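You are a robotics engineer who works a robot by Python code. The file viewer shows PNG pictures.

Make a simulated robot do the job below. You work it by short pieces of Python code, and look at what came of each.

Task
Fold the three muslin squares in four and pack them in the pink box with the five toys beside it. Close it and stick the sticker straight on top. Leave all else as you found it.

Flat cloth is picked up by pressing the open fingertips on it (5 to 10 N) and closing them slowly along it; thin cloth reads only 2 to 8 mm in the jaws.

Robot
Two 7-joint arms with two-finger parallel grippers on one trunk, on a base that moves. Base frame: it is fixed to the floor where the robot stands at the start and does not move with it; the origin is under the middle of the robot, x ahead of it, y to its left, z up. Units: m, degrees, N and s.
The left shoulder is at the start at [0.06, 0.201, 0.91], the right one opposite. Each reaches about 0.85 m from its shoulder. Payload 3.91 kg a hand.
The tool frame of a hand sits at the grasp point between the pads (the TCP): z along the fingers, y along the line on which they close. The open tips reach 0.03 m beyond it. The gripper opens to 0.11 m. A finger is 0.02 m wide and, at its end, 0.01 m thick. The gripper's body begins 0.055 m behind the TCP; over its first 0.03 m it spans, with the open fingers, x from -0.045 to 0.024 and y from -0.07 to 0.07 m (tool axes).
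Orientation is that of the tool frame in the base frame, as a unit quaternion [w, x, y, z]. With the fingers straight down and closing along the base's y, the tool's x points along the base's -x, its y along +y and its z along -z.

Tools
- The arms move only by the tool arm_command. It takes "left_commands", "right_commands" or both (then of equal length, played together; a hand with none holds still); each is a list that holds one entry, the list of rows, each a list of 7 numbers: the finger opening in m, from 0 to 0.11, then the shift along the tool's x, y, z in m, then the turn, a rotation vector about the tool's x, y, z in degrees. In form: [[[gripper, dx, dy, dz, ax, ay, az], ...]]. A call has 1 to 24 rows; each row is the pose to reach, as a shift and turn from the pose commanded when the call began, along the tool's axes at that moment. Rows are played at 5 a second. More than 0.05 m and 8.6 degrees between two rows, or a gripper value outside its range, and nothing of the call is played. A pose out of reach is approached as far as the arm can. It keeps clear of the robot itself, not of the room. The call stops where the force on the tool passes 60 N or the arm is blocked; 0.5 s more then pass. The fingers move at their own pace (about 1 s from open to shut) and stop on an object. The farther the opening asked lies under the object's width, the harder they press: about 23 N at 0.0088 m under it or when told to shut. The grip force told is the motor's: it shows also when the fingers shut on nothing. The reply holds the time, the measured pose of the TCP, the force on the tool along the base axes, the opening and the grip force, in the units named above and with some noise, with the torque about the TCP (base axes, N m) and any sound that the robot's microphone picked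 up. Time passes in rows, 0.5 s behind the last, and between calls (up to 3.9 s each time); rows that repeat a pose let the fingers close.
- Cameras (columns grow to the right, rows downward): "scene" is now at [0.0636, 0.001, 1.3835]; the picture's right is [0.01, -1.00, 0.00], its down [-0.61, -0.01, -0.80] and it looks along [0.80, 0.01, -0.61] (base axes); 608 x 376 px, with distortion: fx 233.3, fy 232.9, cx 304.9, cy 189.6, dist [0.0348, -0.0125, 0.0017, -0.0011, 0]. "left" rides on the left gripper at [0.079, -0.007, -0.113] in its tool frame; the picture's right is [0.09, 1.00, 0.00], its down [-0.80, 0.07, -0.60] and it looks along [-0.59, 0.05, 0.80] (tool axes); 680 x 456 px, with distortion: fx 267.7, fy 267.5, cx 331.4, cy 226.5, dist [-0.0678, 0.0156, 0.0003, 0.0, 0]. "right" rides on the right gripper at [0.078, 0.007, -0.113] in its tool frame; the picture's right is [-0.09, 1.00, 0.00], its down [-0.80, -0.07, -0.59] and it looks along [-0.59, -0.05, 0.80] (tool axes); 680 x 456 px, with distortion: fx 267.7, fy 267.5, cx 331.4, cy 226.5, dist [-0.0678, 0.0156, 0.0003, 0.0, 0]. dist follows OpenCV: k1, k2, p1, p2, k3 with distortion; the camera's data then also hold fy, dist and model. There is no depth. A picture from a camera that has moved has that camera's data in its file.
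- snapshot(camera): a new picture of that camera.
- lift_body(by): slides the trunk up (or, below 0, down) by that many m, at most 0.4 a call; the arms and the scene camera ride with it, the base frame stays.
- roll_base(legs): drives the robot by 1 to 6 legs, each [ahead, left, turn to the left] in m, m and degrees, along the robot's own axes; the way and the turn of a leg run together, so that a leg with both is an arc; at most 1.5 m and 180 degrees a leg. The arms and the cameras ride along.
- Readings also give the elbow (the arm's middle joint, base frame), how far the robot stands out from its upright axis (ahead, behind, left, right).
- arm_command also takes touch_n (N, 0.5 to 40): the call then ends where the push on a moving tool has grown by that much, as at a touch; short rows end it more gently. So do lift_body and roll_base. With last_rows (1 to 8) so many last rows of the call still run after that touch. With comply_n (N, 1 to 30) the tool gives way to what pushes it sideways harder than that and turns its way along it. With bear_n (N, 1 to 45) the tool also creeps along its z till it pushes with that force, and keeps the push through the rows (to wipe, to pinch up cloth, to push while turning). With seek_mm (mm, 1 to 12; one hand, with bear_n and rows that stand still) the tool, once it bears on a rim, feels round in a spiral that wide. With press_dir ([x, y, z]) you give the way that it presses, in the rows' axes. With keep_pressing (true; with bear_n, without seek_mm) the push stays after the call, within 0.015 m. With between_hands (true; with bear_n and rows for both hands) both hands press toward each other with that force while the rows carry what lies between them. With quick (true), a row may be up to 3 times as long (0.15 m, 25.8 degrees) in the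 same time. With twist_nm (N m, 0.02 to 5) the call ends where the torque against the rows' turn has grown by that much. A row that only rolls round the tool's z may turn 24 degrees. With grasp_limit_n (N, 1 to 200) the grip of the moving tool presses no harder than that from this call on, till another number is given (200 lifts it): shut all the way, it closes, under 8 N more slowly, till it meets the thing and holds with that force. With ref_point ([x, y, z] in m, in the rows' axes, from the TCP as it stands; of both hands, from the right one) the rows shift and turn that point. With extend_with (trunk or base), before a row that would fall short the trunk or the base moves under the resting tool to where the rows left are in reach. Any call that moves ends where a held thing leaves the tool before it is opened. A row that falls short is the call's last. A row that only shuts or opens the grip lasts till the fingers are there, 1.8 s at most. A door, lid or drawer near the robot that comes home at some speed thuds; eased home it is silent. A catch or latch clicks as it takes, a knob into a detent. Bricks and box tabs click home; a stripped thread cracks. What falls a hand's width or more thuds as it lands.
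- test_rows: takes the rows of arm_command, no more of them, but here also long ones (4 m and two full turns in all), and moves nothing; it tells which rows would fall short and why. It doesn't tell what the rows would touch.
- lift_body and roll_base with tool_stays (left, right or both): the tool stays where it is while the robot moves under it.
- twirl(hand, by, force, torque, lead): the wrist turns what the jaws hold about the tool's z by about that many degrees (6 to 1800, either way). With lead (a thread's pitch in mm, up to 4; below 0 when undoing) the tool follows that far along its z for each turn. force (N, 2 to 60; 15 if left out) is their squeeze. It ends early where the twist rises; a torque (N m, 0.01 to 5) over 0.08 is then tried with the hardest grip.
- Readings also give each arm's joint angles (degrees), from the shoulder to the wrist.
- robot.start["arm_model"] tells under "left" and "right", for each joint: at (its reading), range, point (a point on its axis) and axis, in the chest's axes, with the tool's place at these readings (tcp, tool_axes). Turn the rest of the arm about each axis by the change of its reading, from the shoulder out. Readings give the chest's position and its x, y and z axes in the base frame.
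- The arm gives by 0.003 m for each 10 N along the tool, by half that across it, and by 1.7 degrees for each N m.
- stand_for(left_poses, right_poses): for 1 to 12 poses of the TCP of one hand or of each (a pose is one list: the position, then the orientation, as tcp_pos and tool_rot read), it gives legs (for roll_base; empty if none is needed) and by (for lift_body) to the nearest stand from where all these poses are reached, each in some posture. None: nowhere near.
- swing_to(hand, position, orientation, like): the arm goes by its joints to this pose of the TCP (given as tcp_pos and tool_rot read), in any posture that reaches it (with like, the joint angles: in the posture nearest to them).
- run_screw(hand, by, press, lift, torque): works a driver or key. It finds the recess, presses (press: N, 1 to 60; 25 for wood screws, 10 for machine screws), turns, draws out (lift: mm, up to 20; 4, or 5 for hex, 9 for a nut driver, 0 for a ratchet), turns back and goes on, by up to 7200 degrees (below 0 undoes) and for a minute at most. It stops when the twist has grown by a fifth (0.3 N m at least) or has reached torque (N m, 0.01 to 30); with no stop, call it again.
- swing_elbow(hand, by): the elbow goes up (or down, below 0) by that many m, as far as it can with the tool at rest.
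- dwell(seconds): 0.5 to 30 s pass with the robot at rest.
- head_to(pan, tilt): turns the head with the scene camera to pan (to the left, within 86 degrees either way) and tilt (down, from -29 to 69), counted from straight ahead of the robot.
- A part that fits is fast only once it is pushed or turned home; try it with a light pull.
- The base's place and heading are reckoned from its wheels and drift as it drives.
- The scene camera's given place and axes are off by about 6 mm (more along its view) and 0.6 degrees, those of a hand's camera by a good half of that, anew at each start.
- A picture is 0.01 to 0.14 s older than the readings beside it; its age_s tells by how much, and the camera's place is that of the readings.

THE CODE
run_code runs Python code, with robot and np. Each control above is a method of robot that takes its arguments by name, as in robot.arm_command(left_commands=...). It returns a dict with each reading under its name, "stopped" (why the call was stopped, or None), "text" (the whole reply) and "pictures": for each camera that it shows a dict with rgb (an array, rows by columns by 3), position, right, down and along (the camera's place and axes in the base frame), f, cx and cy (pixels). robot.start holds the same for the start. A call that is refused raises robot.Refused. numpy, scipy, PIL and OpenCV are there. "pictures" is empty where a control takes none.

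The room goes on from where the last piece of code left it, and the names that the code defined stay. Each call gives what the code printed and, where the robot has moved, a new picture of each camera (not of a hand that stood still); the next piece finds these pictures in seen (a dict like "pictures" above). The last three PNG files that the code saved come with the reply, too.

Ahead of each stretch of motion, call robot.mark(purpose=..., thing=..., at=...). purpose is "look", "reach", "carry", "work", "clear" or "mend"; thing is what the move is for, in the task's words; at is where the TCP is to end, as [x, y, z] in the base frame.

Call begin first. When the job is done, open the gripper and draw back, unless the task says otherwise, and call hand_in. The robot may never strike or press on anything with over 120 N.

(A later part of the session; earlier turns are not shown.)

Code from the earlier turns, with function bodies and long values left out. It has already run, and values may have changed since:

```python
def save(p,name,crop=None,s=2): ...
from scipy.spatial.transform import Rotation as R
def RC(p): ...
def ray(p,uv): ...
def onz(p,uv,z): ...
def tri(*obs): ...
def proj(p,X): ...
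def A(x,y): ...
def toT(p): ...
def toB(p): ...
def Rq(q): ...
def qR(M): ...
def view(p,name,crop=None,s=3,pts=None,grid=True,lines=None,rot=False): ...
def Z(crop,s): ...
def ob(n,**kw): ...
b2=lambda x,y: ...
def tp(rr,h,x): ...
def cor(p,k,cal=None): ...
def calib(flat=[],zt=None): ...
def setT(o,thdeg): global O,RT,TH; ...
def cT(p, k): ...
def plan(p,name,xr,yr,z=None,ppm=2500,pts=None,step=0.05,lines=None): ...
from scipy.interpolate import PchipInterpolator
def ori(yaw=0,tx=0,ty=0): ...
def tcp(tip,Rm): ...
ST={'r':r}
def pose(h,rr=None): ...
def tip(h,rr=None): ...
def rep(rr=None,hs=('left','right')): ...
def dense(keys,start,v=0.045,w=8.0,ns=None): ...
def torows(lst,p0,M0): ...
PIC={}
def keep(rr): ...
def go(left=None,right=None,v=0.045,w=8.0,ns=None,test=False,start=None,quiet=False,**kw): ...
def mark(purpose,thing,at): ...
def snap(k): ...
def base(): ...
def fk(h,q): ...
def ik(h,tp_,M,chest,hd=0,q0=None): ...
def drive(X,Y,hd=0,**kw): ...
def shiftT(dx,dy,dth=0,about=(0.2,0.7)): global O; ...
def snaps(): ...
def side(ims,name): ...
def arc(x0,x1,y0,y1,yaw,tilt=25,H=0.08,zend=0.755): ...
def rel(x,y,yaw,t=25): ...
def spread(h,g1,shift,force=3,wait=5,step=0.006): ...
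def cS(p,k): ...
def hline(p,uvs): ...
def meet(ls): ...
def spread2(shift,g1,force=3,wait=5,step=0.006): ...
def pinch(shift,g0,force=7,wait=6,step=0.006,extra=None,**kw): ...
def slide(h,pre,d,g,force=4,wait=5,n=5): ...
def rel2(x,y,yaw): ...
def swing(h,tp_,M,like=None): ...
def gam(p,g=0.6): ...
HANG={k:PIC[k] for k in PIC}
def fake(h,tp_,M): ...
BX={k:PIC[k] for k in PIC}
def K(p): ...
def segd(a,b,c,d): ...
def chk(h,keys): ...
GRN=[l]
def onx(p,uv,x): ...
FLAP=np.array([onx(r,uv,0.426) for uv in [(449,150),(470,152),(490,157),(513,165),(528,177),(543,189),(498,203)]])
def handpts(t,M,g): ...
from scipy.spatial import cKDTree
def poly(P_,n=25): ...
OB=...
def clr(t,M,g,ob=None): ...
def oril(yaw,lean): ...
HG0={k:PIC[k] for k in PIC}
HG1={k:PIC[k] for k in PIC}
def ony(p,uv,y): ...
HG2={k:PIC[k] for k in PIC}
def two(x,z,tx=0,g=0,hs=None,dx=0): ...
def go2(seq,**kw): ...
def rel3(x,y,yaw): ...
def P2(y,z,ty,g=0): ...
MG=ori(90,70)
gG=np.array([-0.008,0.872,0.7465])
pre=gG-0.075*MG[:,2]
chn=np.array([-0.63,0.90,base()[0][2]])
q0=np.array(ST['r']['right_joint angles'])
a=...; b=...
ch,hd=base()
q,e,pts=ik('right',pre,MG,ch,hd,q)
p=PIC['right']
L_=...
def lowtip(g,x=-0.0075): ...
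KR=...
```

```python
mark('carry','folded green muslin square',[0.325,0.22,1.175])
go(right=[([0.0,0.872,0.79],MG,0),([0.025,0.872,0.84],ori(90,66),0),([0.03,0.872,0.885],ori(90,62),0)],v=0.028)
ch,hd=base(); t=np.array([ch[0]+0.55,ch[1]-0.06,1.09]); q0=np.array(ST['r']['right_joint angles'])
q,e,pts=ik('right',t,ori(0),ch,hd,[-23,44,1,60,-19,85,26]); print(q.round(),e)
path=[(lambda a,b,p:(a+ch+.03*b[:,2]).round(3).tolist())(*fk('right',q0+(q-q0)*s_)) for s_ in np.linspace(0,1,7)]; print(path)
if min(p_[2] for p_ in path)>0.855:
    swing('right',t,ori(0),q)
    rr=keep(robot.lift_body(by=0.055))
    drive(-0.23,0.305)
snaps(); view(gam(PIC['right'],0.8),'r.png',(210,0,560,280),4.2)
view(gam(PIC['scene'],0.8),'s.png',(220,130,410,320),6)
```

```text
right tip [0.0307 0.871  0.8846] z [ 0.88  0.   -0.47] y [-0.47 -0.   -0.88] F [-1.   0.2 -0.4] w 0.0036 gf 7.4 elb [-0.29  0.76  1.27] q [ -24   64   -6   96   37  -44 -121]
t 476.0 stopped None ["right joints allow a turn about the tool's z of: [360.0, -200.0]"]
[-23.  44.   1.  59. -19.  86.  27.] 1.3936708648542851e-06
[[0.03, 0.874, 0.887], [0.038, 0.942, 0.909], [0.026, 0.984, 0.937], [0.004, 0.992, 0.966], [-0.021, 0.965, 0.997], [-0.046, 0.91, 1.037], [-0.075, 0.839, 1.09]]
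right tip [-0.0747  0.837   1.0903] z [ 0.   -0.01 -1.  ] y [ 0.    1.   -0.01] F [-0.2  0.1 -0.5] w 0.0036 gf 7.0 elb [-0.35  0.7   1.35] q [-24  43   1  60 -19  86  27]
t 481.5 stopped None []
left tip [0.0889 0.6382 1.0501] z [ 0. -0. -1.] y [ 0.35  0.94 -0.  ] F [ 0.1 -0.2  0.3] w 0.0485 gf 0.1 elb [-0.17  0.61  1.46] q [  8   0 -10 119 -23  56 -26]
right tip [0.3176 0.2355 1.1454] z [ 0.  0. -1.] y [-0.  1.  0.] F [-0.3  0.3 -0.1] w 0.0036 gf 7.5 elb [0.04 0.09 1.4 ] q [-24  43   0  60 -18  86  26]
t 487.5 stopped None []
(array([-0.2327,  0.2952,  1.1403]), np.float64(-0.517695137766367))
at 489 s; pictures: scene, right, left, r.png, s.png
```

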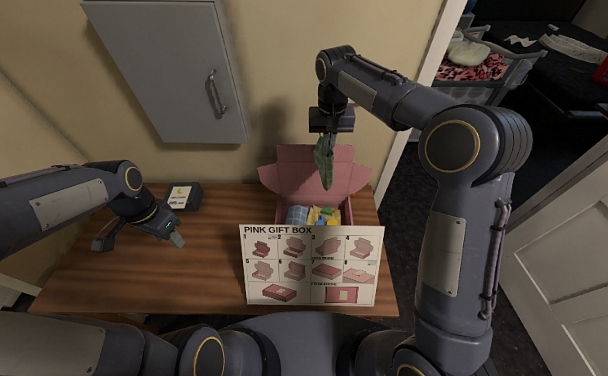

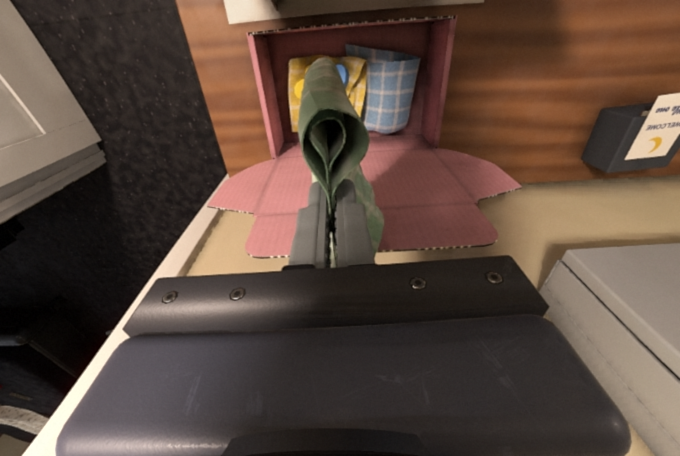

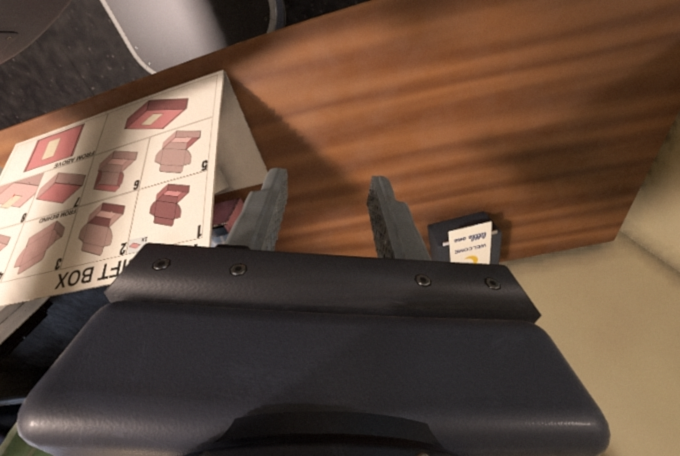

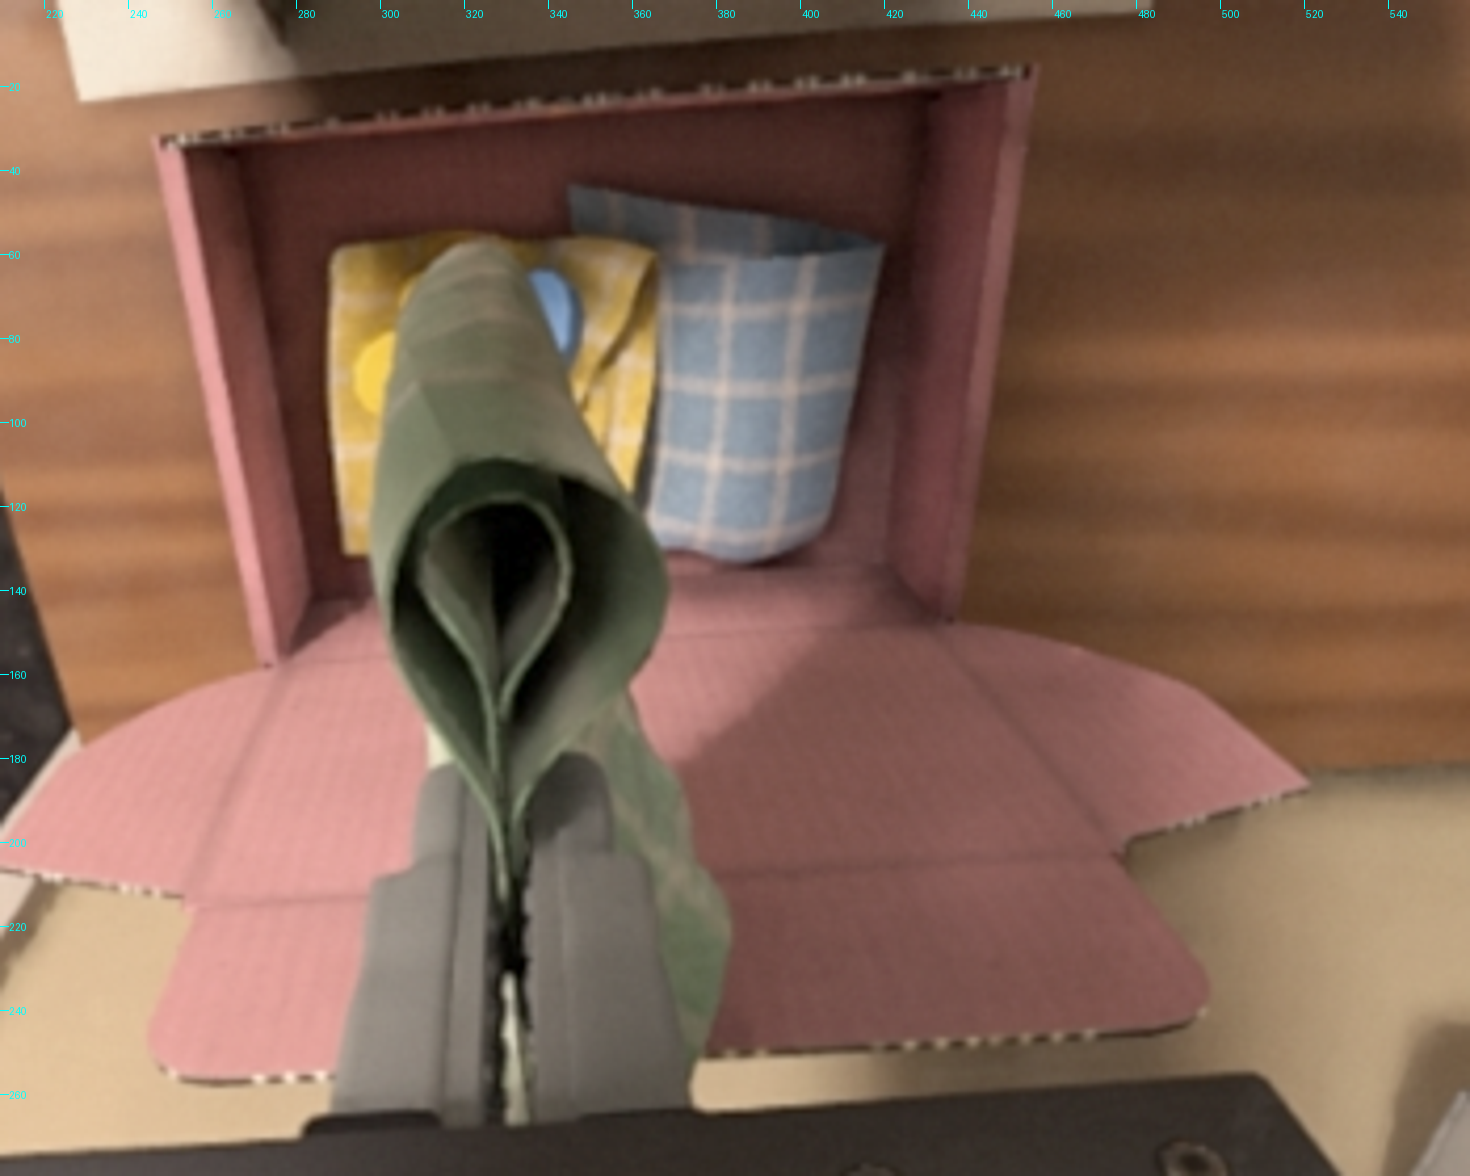

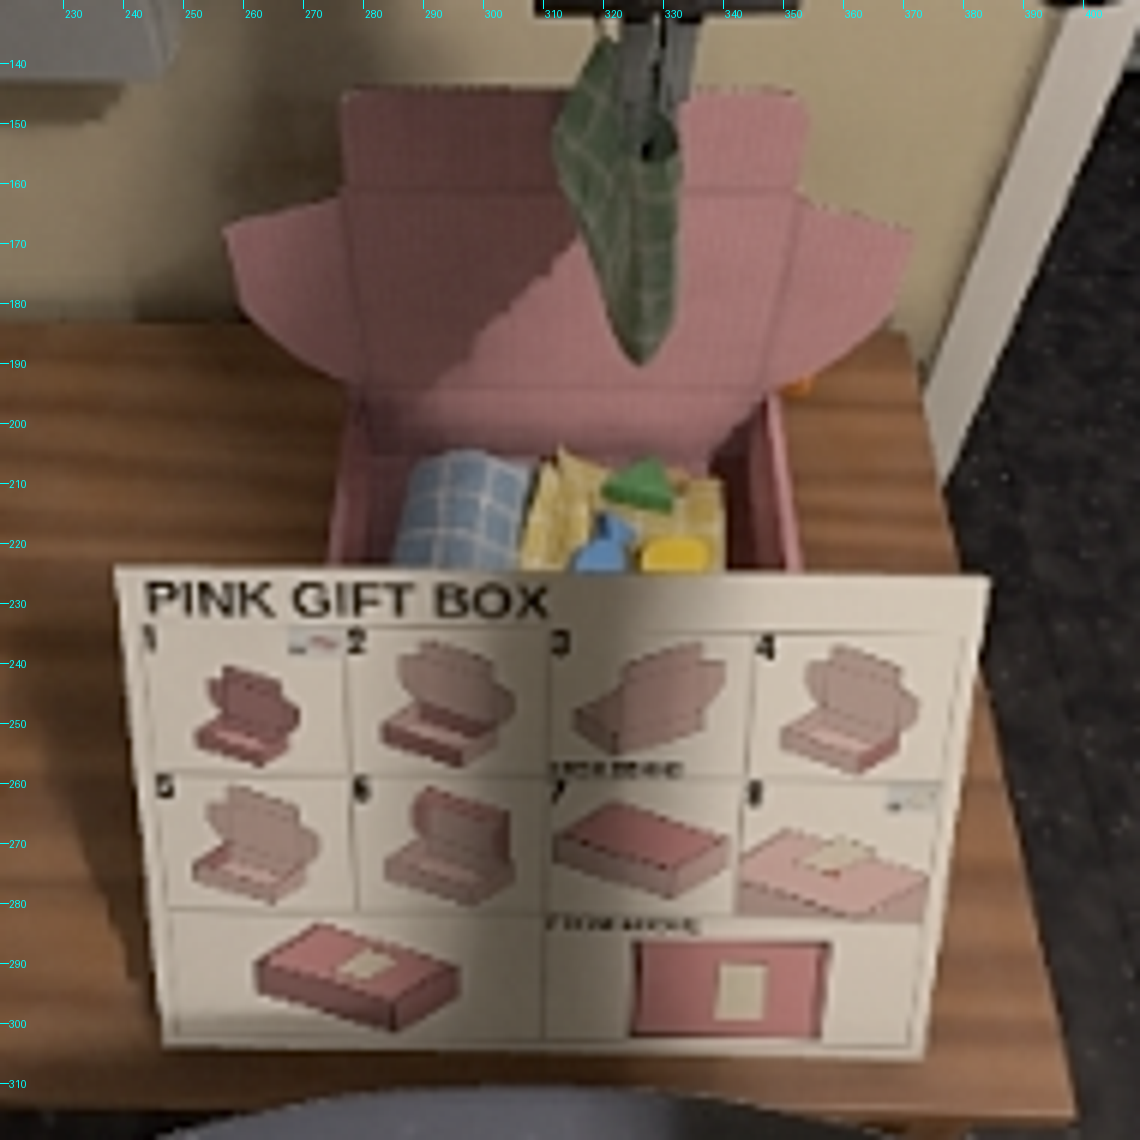

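```python
r,s=PIC['right'],PIC['scene']
now=np.array([onz(r,uv,0.821) for uv in [(246,32.5),(457,15),(269.5,158.5),(438.5,148)]]); old=np.array([onz(BX['right'],uv,0.821) for uv in [(261,36),(474,15),(283,162),(454,148)]])
print(now.round(4),old.round(4))
d=(now-old).mean(0); ang=np.degrees(np.arctan2(-(now[1]-now[0])[0],(now[1]-now[0])[1])-np.arctan2(-(old[1]-old[0])[0],(old[1]-old[0])[1])); print(d,ang)
print('fish eye',tri((HG0['right'],(381,183)),(HG1['right'],(117.5,48))),'duck eye',tri((HG0['right'],(372,167)),(HG1['right'],(91,26.5))))
shiftT(d[0],d[1],ang,about=(0.33,0.28)); snaps(); print(base(),tip('right'),tip('left'))
print([onz(PIC['right'],uv,0.821).round(4) for uv in [(246,32.5),(457,15),(269.5,158.5),(438.5,148)]])
```

```text
[[0.2211 0.1182 0.821 ]
 [0.2261 0.4189 0.821 ]
 [0.4143 0.111  0.821 ]
 [0.4209 0.4166 0.821 ]] [[0.229  0.1285 0.821 ]
 [0.2319 0.4272 0.821 ]
 [0.4213 0.1221 0.821 ]
 [0.4236 0.427  0.821 ]]
[-0.0059 -0.01    0.    ] -0.38991062180302505
fish eye (array([0.3032, 0.2546, 0.7589]), [0.006, 0.006]) duck eye (array([0.2942, 0.2191, 0.7629]), [0.0018, 0.0018])
(array([-0.227 ,  0.3014,  1.1403]), np.float64(-0.1277845159633415)) [0.3237 0.2455 1.1454] [0.0923 0.6466 1.0501]
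[array([0.228 , 0.1276, 0.821 ]), array([0.231 , 0.4282, 0.821 ]), array([0.4213, 0.1216, 0.821 ]), array([0.4257, 0.4273, 0.821 ])]
at 489 s; pictures: none, as the robot has not moved
```

```python
xg=0.331
KB=[([xg,0.325,0.99],ori(0,0,25),0),([xg,0.356,0.885],ori(0,0,33),0),([xg,0.345,0.848],ori(0,0,35),0),([xg,0.322,0.812],ori(0,0,35),0),([xg,0.298,0.79],ori(0,0,35),0)]
KL=[([0.2,0.62,1.03],ori(-10),0.045),([0.27,0.57,0.98],ori(0),0.04),([0.285,0.55,0.96],ori(0),0.04),([0.29,0.54,0.95],ori(0),0.04),([0.29,0.535,0.945],ori(0),0.04)]
print([clr(*k,ob={'card':OB['card']}) for k in KL])
mark('carry','folded green muslin square',tcp(*KB[-1][:2]))
go(right=KB,left=KL,v=[0.04,0.03,0.02,0.015,0.012])
snaps()
a=view(gam(PIC['right'],0.8),'lr.png',(220,0,520,280),2.7); b=view(gam(PIC['left'],0.8),'lr.png',(0,0,300,280),2.7); side([a,b],'lr.png')
```

```text
[({'card': 0.09}, 1.03, 0.26), ({'card': 0.096}, 0.98, 0.318), ({'card': 0.082}, 0.96, 0.333), ({'card': 0.072}, 0.95, 0.338), ({'card': 0.066}, 0.945, 0.338)]
left tip [0.2902 0.5343 0.9446] z [-0.  0. -1.] y [0. 1. 0.] F [-0.1  0.2  0.3] w 0.0394 gf 0.0 elb [0.05 0.58 1.38] q [ -4  42  -8  90 -20  50  10]
right tip [0.3312 0.2978 0.7896] z [ 0.    0.57 -0.82] y [0.   0.82 0.57] F [ 0.2  0.5 -0.4] w 0.0036 gf 7.5 elb [0.16 0.02 1.2 ] q [ 9 76 17 72 -2 34 -3]
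t 493.3 stopped None ["left joints allow a turn about the tool's z of: [210.0, -220.0]", "right joints allow a turn about the tool's z of: [210.0, -200.0]"]
at 493 s; pictures: scene, right, left, lr.png
```

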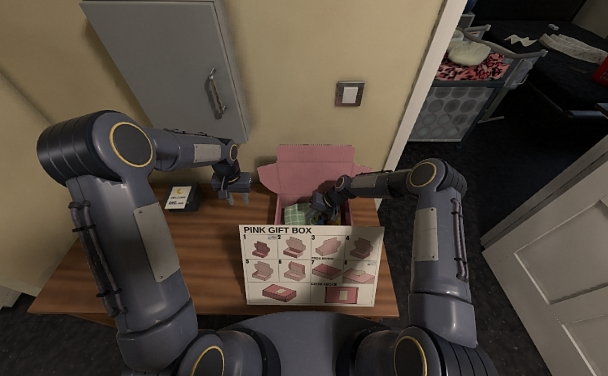

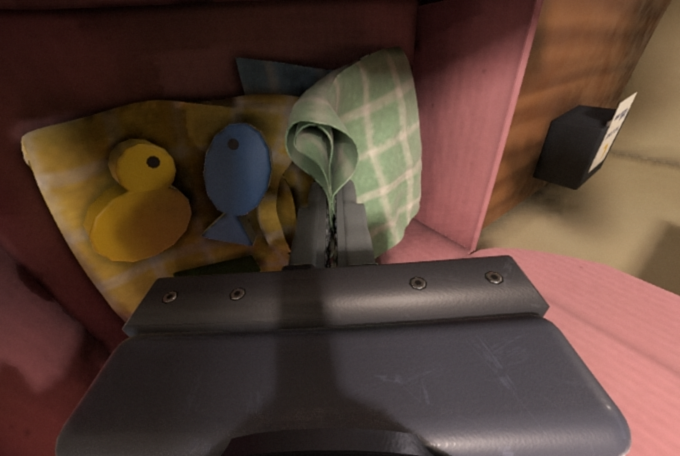

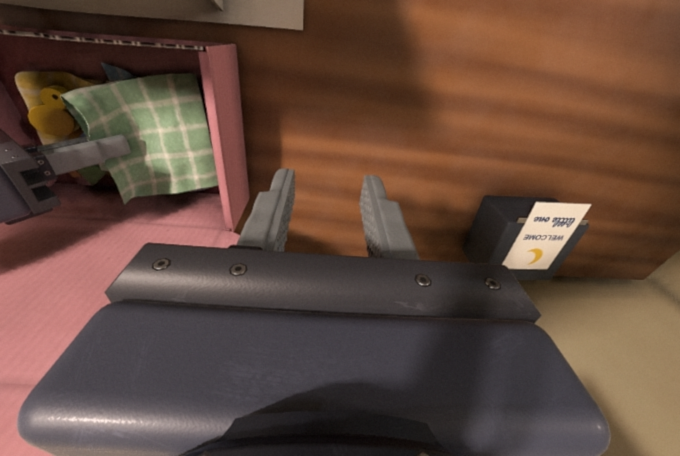

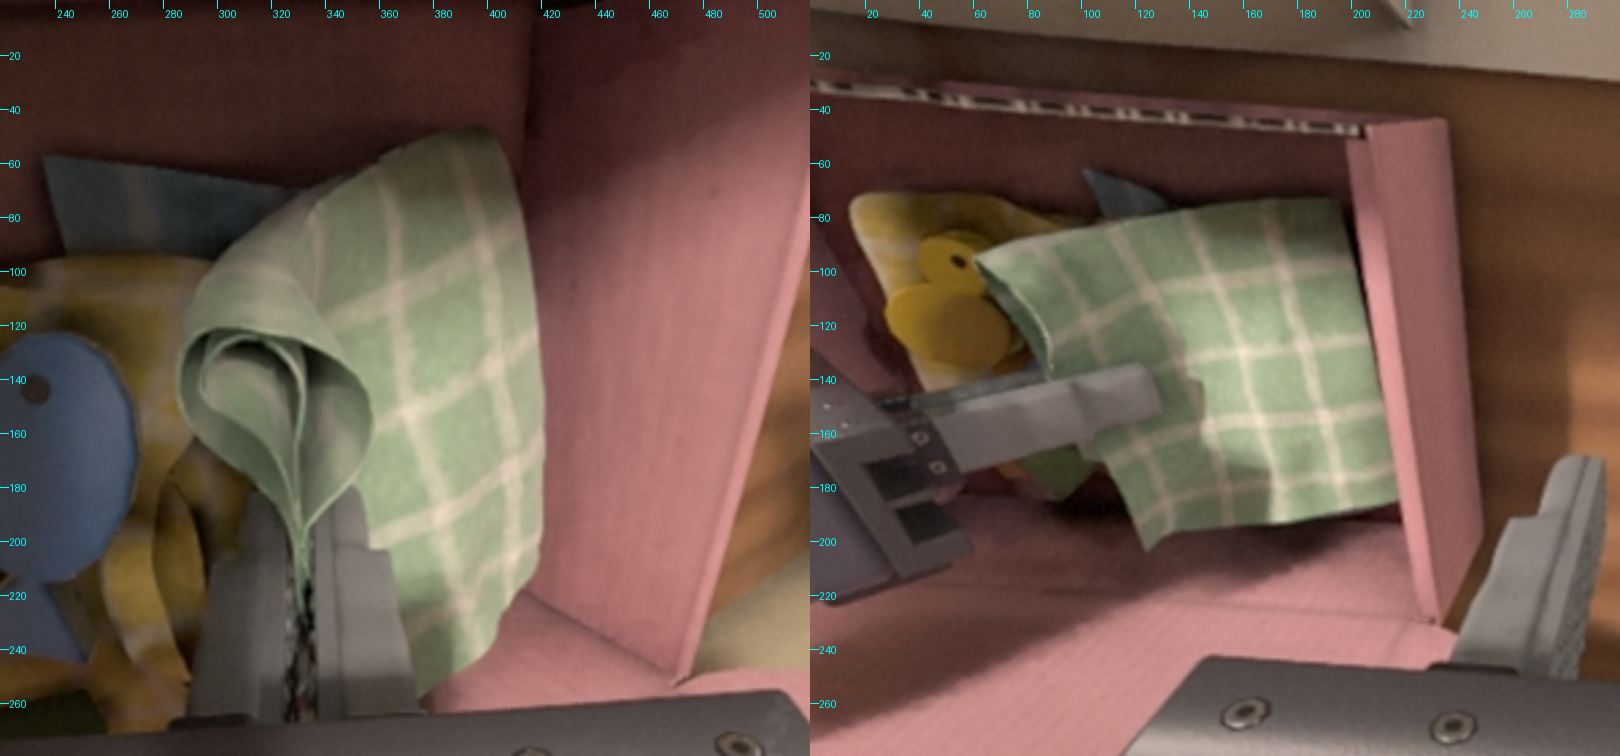

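```python
f_=tri((PIC['right'],(402,48)),(PIC['left'],(195,74))); print(f_)
dy=-0.008 if f_[0][1]>0.39 else -0.003
KR=[([xg,0.298+dy,0.787],ori(0,0,37),0),([xg,0.293+dy,0.791],ori(0,0,33),0.026),([xg,0.289+dy,0.792],ori(0,0,29),0.028),([xg,0.25+dy,0.795],ori(0,0,10),0.03),([0.335,0.22,0.87],ori(0,0,2),0.045),([0.33,0.17,0.91],ori(0),0.055)]
mark('clear','folded green muslin square',[0.33,0.17,0.94])
go(right=KR,v=[0.01,0.01,0.01,0.012,0.035,0.035],ns=[1,3,2,3,3,2])
snaps()
a=plan(gam(PIC['right'],0.8),None,(0.2,0.46),(0.1,0.45),z=0.775,ppm=2300,step=0.02);b=plan(gam(PIC['left'],0.8),None,(0.2,0.46),(0.1,0.45),z=0.775,ppm=2300,step=0.02); side([a,b],'p.png')
```

```text
(array([0.2619, 0.3848, 0.758 ]), [0.0011, 0.0011])
right tip [0.3303 0.1696 0.9105] z [ 0.  0. -1.] y [0. 1. 0.] F [-0.   0.4 -0.5] w 0.0547 gf 0.1 elb [0.1  0.1  1.35] q [-15  55 -12  80 -14  50  17]
t 496.6 stopped None ["right joints allow a turn about the tool's z of: [200.0, -210.0]"]
at 497 s; pictures: scene, right, p.png
```

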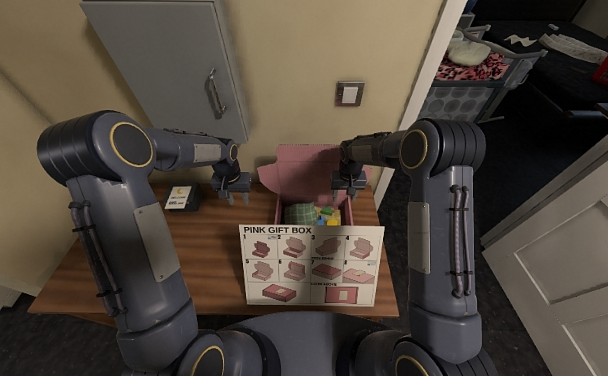

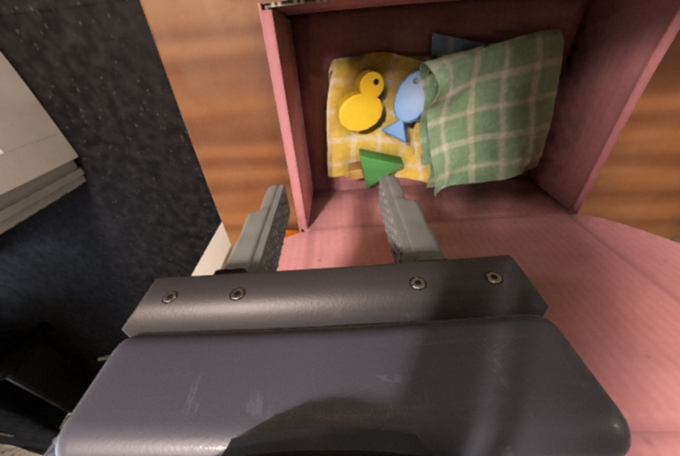

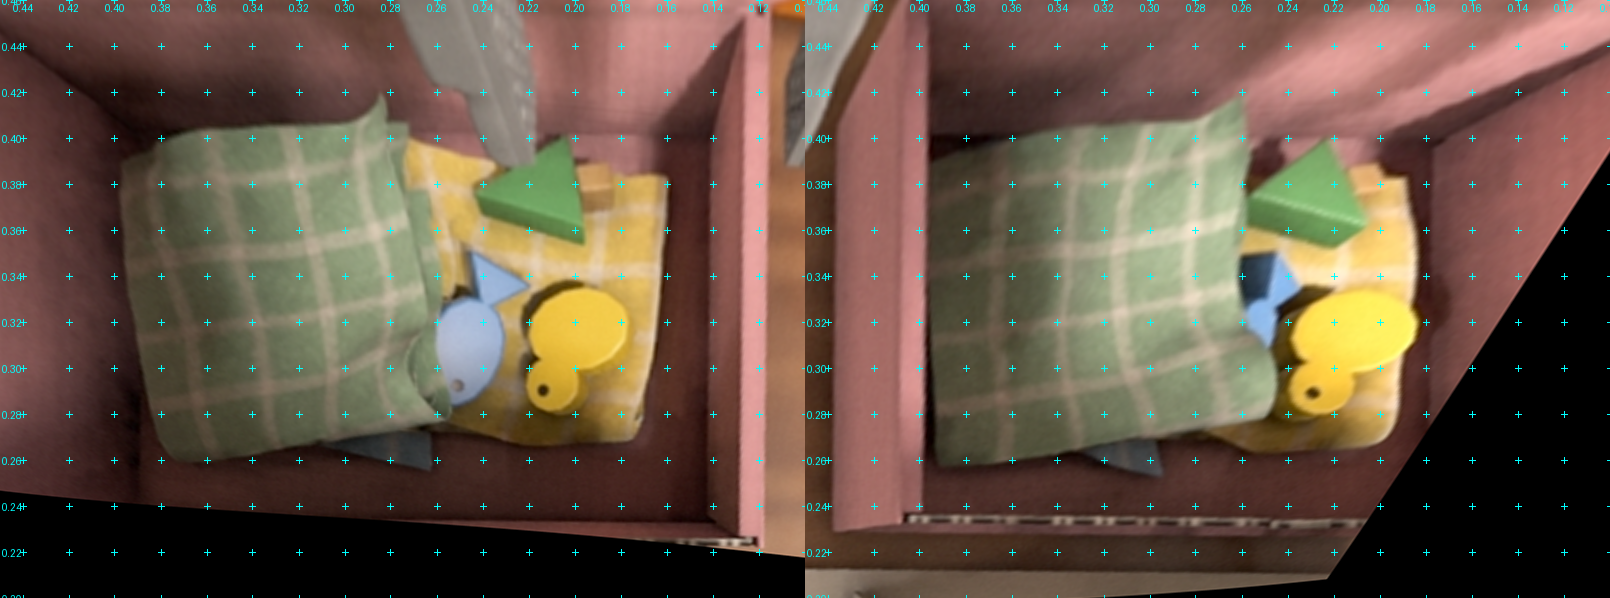

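```python
VW=[PIC['left'],GRN[0],HG0['left'],BX['left'],HG2['left'],HANG['left']]
ims=[]
for p in VW:
    c=proj(p,[0.45,0.83,0.785])[0]; d=np.linalg.norm(p['position']-[0.45,0.83,0.785]); hw=int(0.105*267/d*(1+0.5*np.hypot(c[0]-331,c[1]-226)**2/267**2))
    print(p['position'].round(3),c.round(),d.round(3))
    ims.append(view(gam(p,0.6),'lr.png',(int(c[0]-hw),int(c[1]-hw),int(c[0]+hw),int(c[1]+hw)),760/(2*hw)))
side(ims[:2],'lr.png'); side(ims[2:4],'lr2.png'); side(ims[4:],'lr3.png')
```

```text
[0.215 0.529 1.087] [513. 244.] 0.487
[0.254 0.586 0.991] [530. 271.] 0.375
[0.193 0.829 1.286] [489.  50.] 0.563
[0.22  0.578 1.135] [473. 222.] 0.488
[0.094 1.065 0.961] [702.  51.] 0.462
[-0.036  1.013  0.985] [451. 167.] 0.557
at 497 s; pictures: lr.png, lr2.png, lr3.png
```

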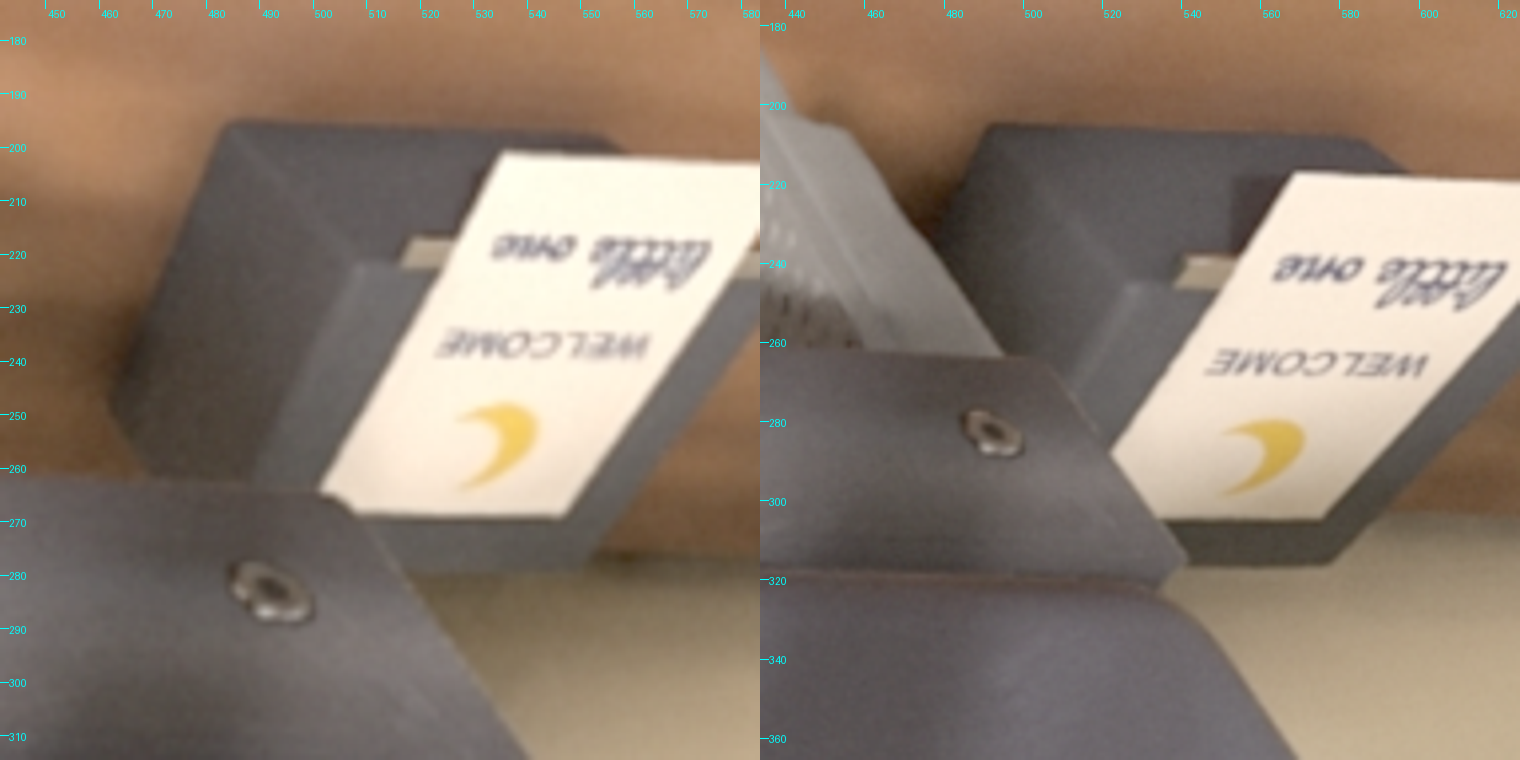

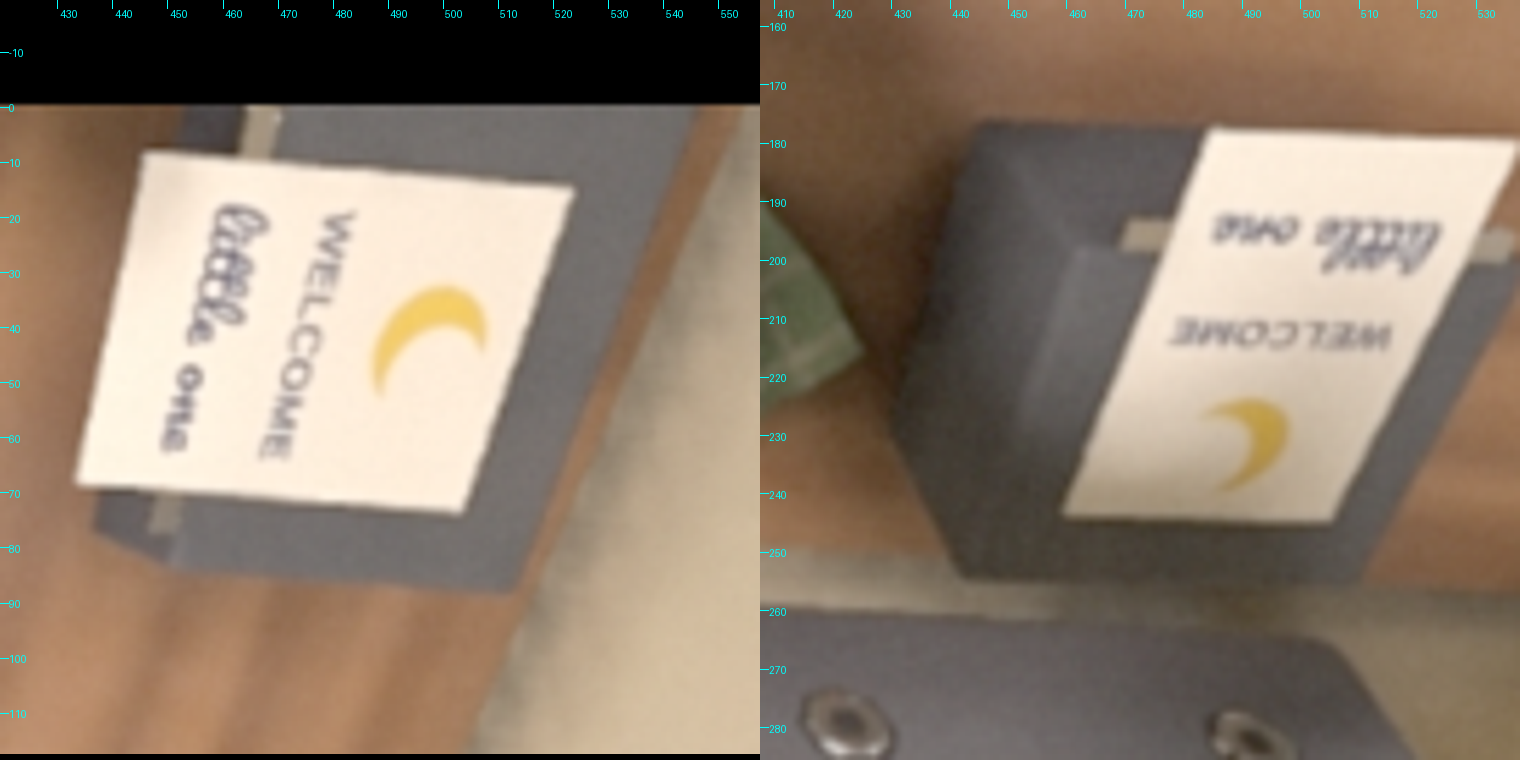

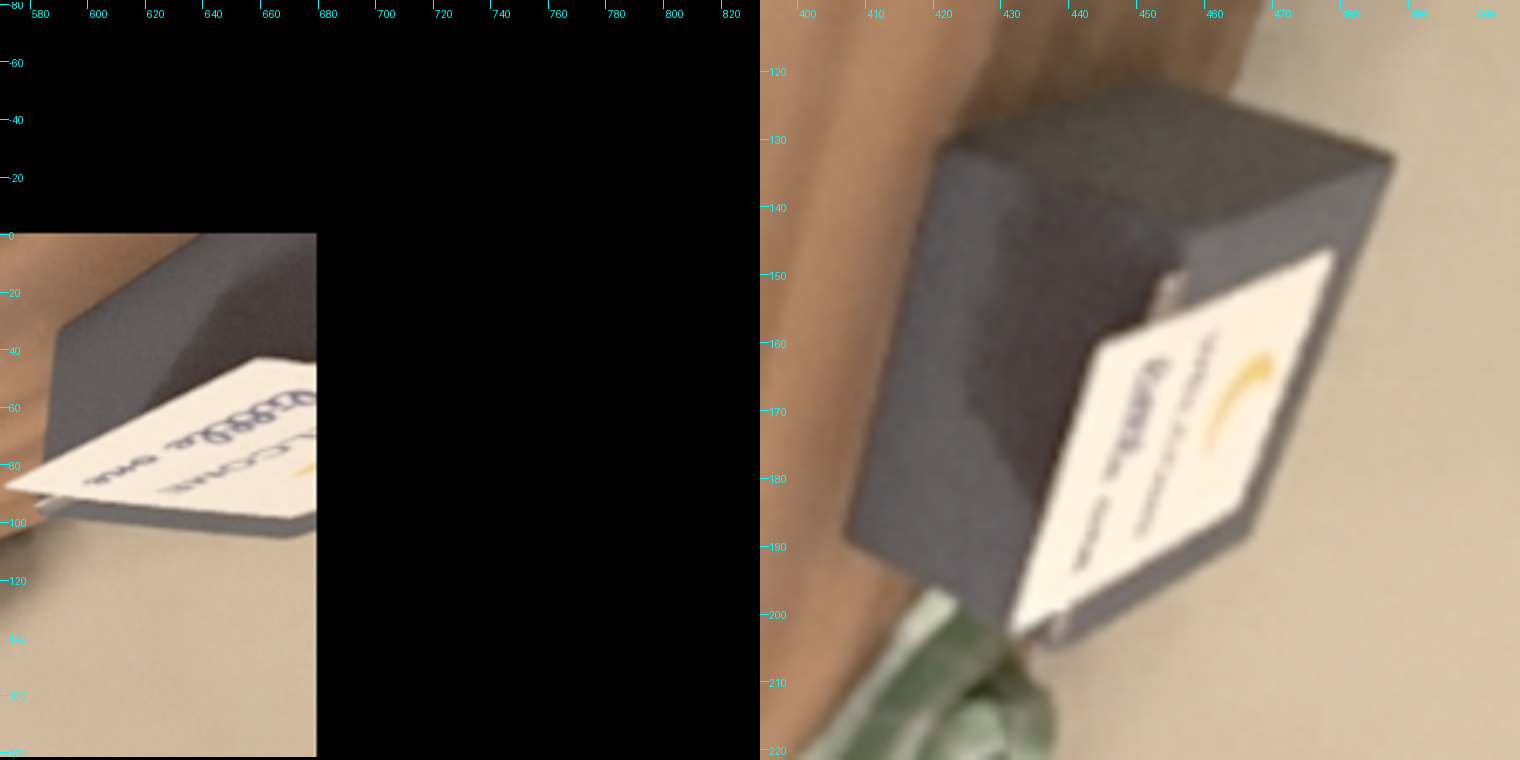

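```python
a,b,c,d,e,f=VW
print('front R',tri((a,(535,201)),(b,(568,217.3)),(c,(433.3,68.5)),(d,(484.3,177.5))))
print('front L',tri((c,(445.5,8)),(d,(537.8,179.6))), tri((c,(445.5,8)),(e,(659,42.5))))
print('back R',tri((c,(503.7,73.6)),(d,(459,243.6))),tri((c,(503.7,73.6)),(f,(465.5,184))))
print('back L',tri((a,(547,269.3)),(b,(576,305)),(c,(524,14.6)),(d,(505.5,245))))
print('plate R',tri((a,(518,217)),(b,(541.5,238)),(c,(446.5,77)),(d,(471,193))))
print('block top FR',tri((a,(508.5,221.5)),(b,(527,245)),(c,(450,84)),(d,(462,197.5))))
print('block bottom FR',onz(a,(483.5,195),.7413),onz(d,(445,176),.7413),'FL',onz(a,(555,197.5),.7413),'BR',onz(a,(461.5,248),.7413))
print('HANG front R,L',tri((c,(433.3,68.5)),(f,(431.5,203))),tri((c,(445.5,8)),(f,(444.3,160.5))))
```

```text
front R (array([0.3579, 0.7953, 0.8137]), [0.0002, 0.0008, 0.0015, 0.0009])
front L (array([0.3528, 0.8722, 0.8148]), [0.0016, 0.0016]) (array([0.3511, 0.8721, 0.8133]), [0.0005, 0.0005])
back R (array([0.4717, 0.8013, 0.8155]), [0.0008, 0.0008]) (array([0.4711, 0.8017, 0.8151]), [0.0003, 0.0003])
back L (array([0.4681, 0.8776, 0.8168]), [0.0008, 0.0005, 0.0019, 0.0011])
plate R (array([0.3828, 0.7859, 0.8128]), [0.0005, 0.0007, 0.0013, 0.0013])
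block top FR (array([0.3914, 0.7764, 0.8126]), [0.0001, 0.0007, 0.0009, 0.0007])
block bottom FR [0.3926 0.7772 0.7413] [0.3932 0.7783 0.7413] FL [0.3866 0.8955 0.7413] BR [0.4986 0.7825 0.7413]
HANG front R,L (array([0.3563, 0.7952, 0.8132]), [0.0002, 0.0002]) (array([0.3518, 0.8722, 0.812 ]), [0.0004, 0.0004])
at 497 s; pictures: none, as the robot has not moved
```

```python
def Rz(a): return R.from_euler('z',a,degrees=True).as_matrix()
def edges(P_,n=40):
    P_=np.array(P_,float); return np.vstack([np.linspace(a,b,n) for a,b in zip(P_,np.roll(P_,-1,0))])
hx,hy=0.097,0.151
BOXP=np.vstack([edges([[-hx,-hy,z],[hx,-hy,z],[hx,hy,z],[-hx,hy,z]]) for z in (0.743,0.76,0.78,0.8,0.814,0.821)]+
   [poly([[hx,-0.136,0.82],[hx,0.136,0.82],[hx,0.136,1.09],[hx,-0.136,1.09]],12)]+[poly([[hx,sg*(y-0.277),z] for _,y,z in FLAP],10) for sg in(-1,1)])
ENV={'cardfoot':edges([[0.02,0.08,0.743],[0.213,0.08,0.743],[0.213,0.503,0.743],[0.02,0.503,0.743]],120),'card':OB['card'],
     'sticker':edges([[0.3565,0.795,0.814],[0.352,0.872,0.814],[0.468,0.878,0.814],[0.472,0.801,0.814]]),
     'block':np.vstack([edges([[0.392,0.777,z],[0.386,0.896,z],[0.493,0.90,z],[0.499,0.782,z]]) for z in (0.743,0.78,0.812)]),
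     'red':edges([[0.465,0.34,0.75],[0.465,0.385,0.75],[0.51,0.385,0.75],[0.51,0.34,0.75]]),'mallet':edges([[0.465,0.08,0.75],[0.465,0.24,0.75],[0.51,0.24,0.75],[0.51,0.08,0.75]]),'cab':OB['cab']}
TR={k:cKDTree(v) for k,v in ENV.items()}
C0=np.array([0.3275,0.2765,0])
WP=np.array([[0.3275,0.2765,0],[0.330,0.40,0],[0.330,0.50,6],[0.312,0.585,18],[0.278,0.66,26],[0.235,0.725,22],[0.212,0.765,10],[0.212,0.79,0]])
dn=PchipInterpolator(np.arange(len(WP)),WP)(np.linspace(0,len(WP)-1,36))
res={k:[] for k in TR}
for cx,cy,a in dn:
    P_=BOXP@Rz(a).T+[cx,cy,0]
    for k in TR: res[k].append(TR[k].query(P_)[0].min())
print({k:(round(min(v),3),int(np.argmin(v))) for k,v in res.items()})
gl=np.array([0.305-C0[0],0.4222-C0[1],0.795])
KM=[(Rz(a)@gl+[cx,cy,0],ori(a),0) for cx,cy,a in WP]
chk('left',KM); print([clr(*k,ob={'card':OB['card'],'cab':OB['cab']})[0] for k in KM])
```

```text
{'cardfoot': (np.float64(0.018), 0), 'card': (np.float64(0.116), 29), 'sticker': (np.float64(0.022), 16), 'block': (np.float64(0.039), 15), 'red': (np.float64(0.02), 11), 'mallet': (np.float64(0.039), 4), 'cab': (np.float64(0.033), 17)}
[0.305 0.422 0.795] [ -5.  67.  -1.  82. -33.  38.  32.] err 0.0 elb [0.14 0.52 1.28] card-forearm 0.127
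[0.308 0.546 0.795] [  9.  61.  -0.  82. -33.  38.  17.] err 0.0 elb [0.13 0.6  1.28] card-forearm 0.138
[0.292 0.643 0.795] [ 20.  58.  -0.  81. -31.  38.  10.] err 0.0 elb [0.1  0.66 1.28] card-forearm 0.183
[0.246 0.717 0.795] [ 30.  53.  -0.  85. -31.  35.  12.] err 0.0 elb [0.07 0.7  1.29] card-forearm 0.228
[0.194 0.781 0.795] [ 40.  49.  -0.  88. -29.  33.   9.] err 0.0 elb [0.03 0.73 1.29] card-forearm 0.28
[0.16  0.852 0.795] [ 49.  49.   0.  82. -23.  36.  -9.] err 0.0 elb [0.   0.76 1.28] card-forearm 0.341
[0.165 0.905 0.795] [ 52.  53.   0.  70. -19.  43. -29.] err 0.0 elb [0.   0.77 1.26] card-forearm 0.372
[0.189 0.936 0.795] [ 52.  58.   0.  57. -16.  50. -42.] err 0.0 elb [0.01 0.77 1.23] card-forearm 0.372
[{'card': 0.056, 'cab': 0.151}, {'card': 0.06, 'cab': 0.123}, {'card': 0.115, 'cab': 0.137}, {'card': 0.159, 'cab': 0.184}, {'card': 0.203, 'cab': 0.23}, {'card': 0.267, 'cab': 0.264}, {'card': 0.322, 'cab': 0.271}, {'card': 0.358, 'cab': 0.262}]
at 497 s; pictures: none, as the robot has not moved
```

```python
l=PIC['left']; print([onz(l,uv,0.821).round(4) for uv in [(198,51),(205,47),(230,228),(235,231)]])
gW=np.array([0.305,0.4225,0.797])
mark('reach','pink box',tcp(gW,ori(0)))
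go(left=[([0.303,0.435,0.87],ori(0),0.034),([0.305,0.4235,0.83],ori(0),0.032),(gW,ori(0),0.03),(gW,ori(0),0.0),(gW,ori(0),0.0)],v=[0.035,0.02,0.012,0.01,0.01],ns=[0,0,0,4,3],grasp_limit_n=14)
snaps(); view(gam(PIC['left'],0.8),'l.png',None,2)
```

```text
[array([0.234 , 0.4181, 0.821 ]), array([0.2307, 0.4247, 0.821 ]), array([0.4229, 0.4211, 0.821 ]), array([0.4272, 0.4267, 0.821 ])]
left tip [0.3056 0.4221 0.7972] z [ 0. -0. -1.] y [-0.  1. -0.] F [ 0.1 -0.   0.3] w 0.0094 gf 14.4 elb [0.13 0.49 1.29] q [-11  66 -10  82 -20  35  23]
t 500.9 stopped None ["left joints allow a turn about the tool's z of: [220.0, -200.0]"]
at 501 s; pictures: scene, left, l.png
```

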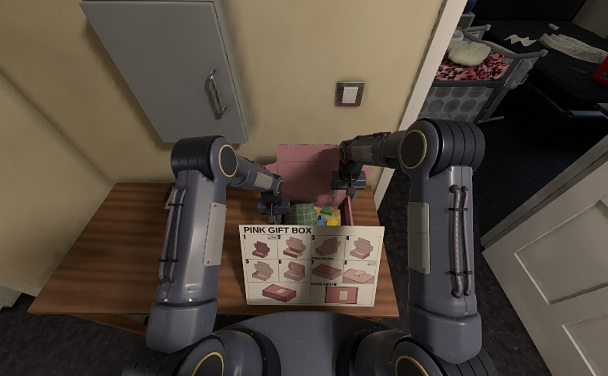

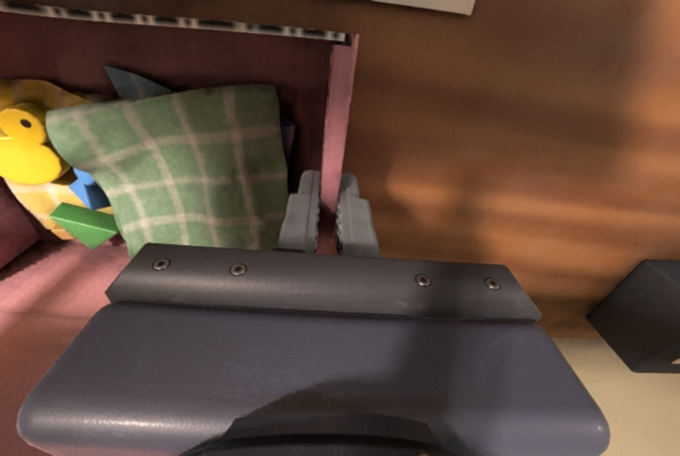

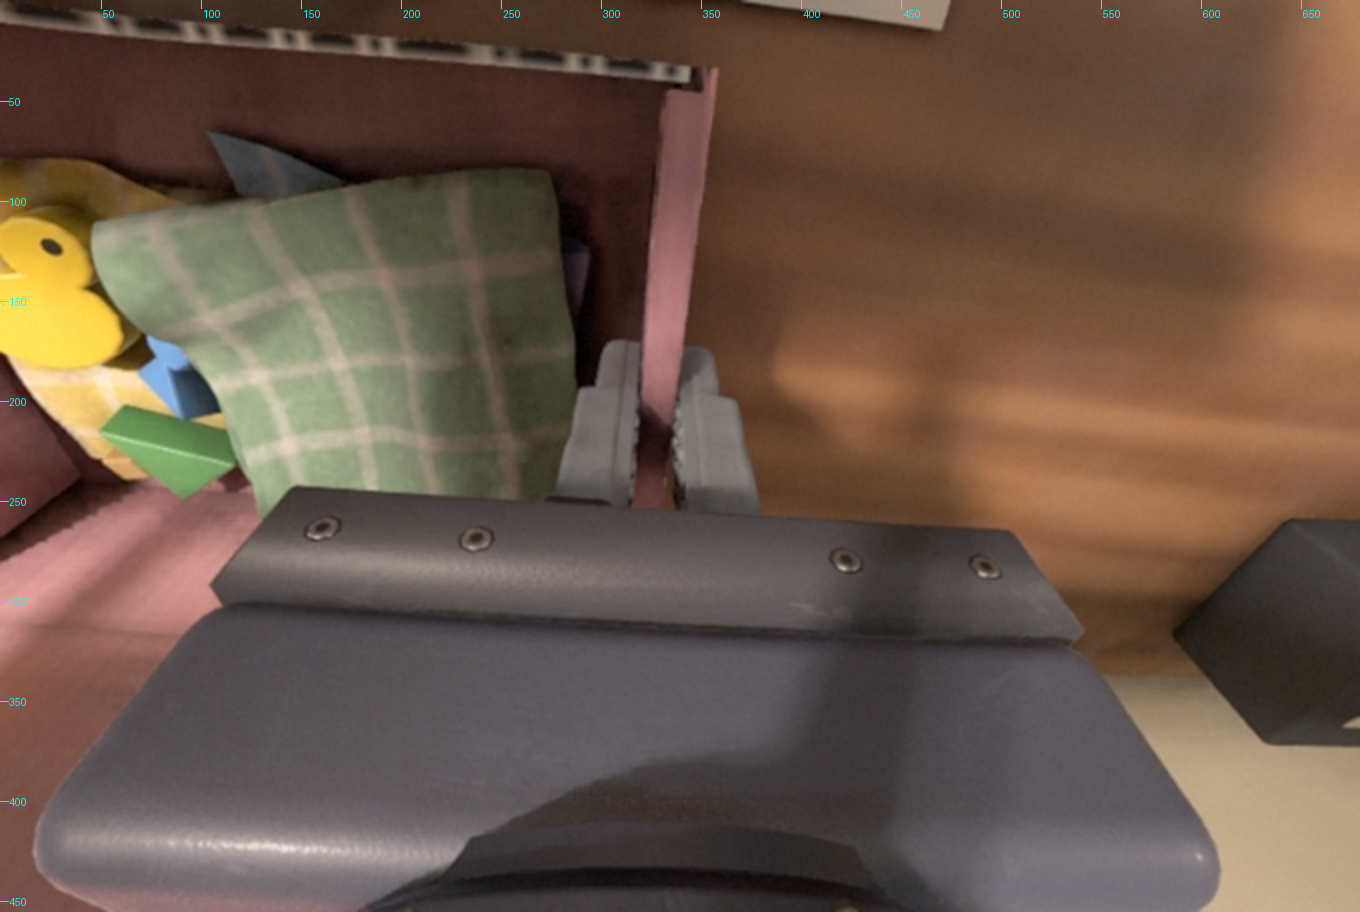

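```python
gl=np.array([0.3056-C0[0],0.4221-C0[1],0.7975])
PW=PchipInterpolator(np.arange(len(WP)),WP)
def km(us): return [(Rz(a)@gl+[cx,cy,0],ori(a),0) for cx,cy,a in PW(us)]
mark('carry','pink box',tcp(*km([7])[0][:2]))
go(left=km([0.15,0.5,1,1.5,2,2.5,2.9]),v=[0.01,0.022,0.025,0.025,0.025,0.02,0.015],w=4)
snaps()
cx,cy,a=PW(2.9); rim=np.array([[-hx,-hy,.821],[hx,-hy,.821],[hx,hy,.821],[-hx,hy,.821],[-hx,-hy,.821]])
Q=rim@Rz(a).T+[cx,cy,0]
view(gam(PIC['scene'],0.8),'s.png',(150,120,400,280),5,lines=[proj(PIC['scene'],Q)])
a_=view(gam(PIC['left'],0.8),'lr.png',None,1.2); b_=view(gam(PIC['right'],0.8),'lr.png',None,1.2,lines=[proj(PIC['right'],Q[:2])]); side([a_,b_],'lr.png')
```

```text
left tip [0.251  0.71   0.7984] z [-0. -0. -1.] y [-0.29  0.96 -0.  ] F [-0.5  0.3  0.4] w 0.0094 gf 14.0 elb [0.08 0.67 1.3 ] q [ 22  53 -10  85 -17  34   3]
t 505.9 stopped None ["left joints allow a turn about the tool's z of: [200.0, -220.0]"]
at 506 s; pictures: scene, left, s.png, lr.png
```

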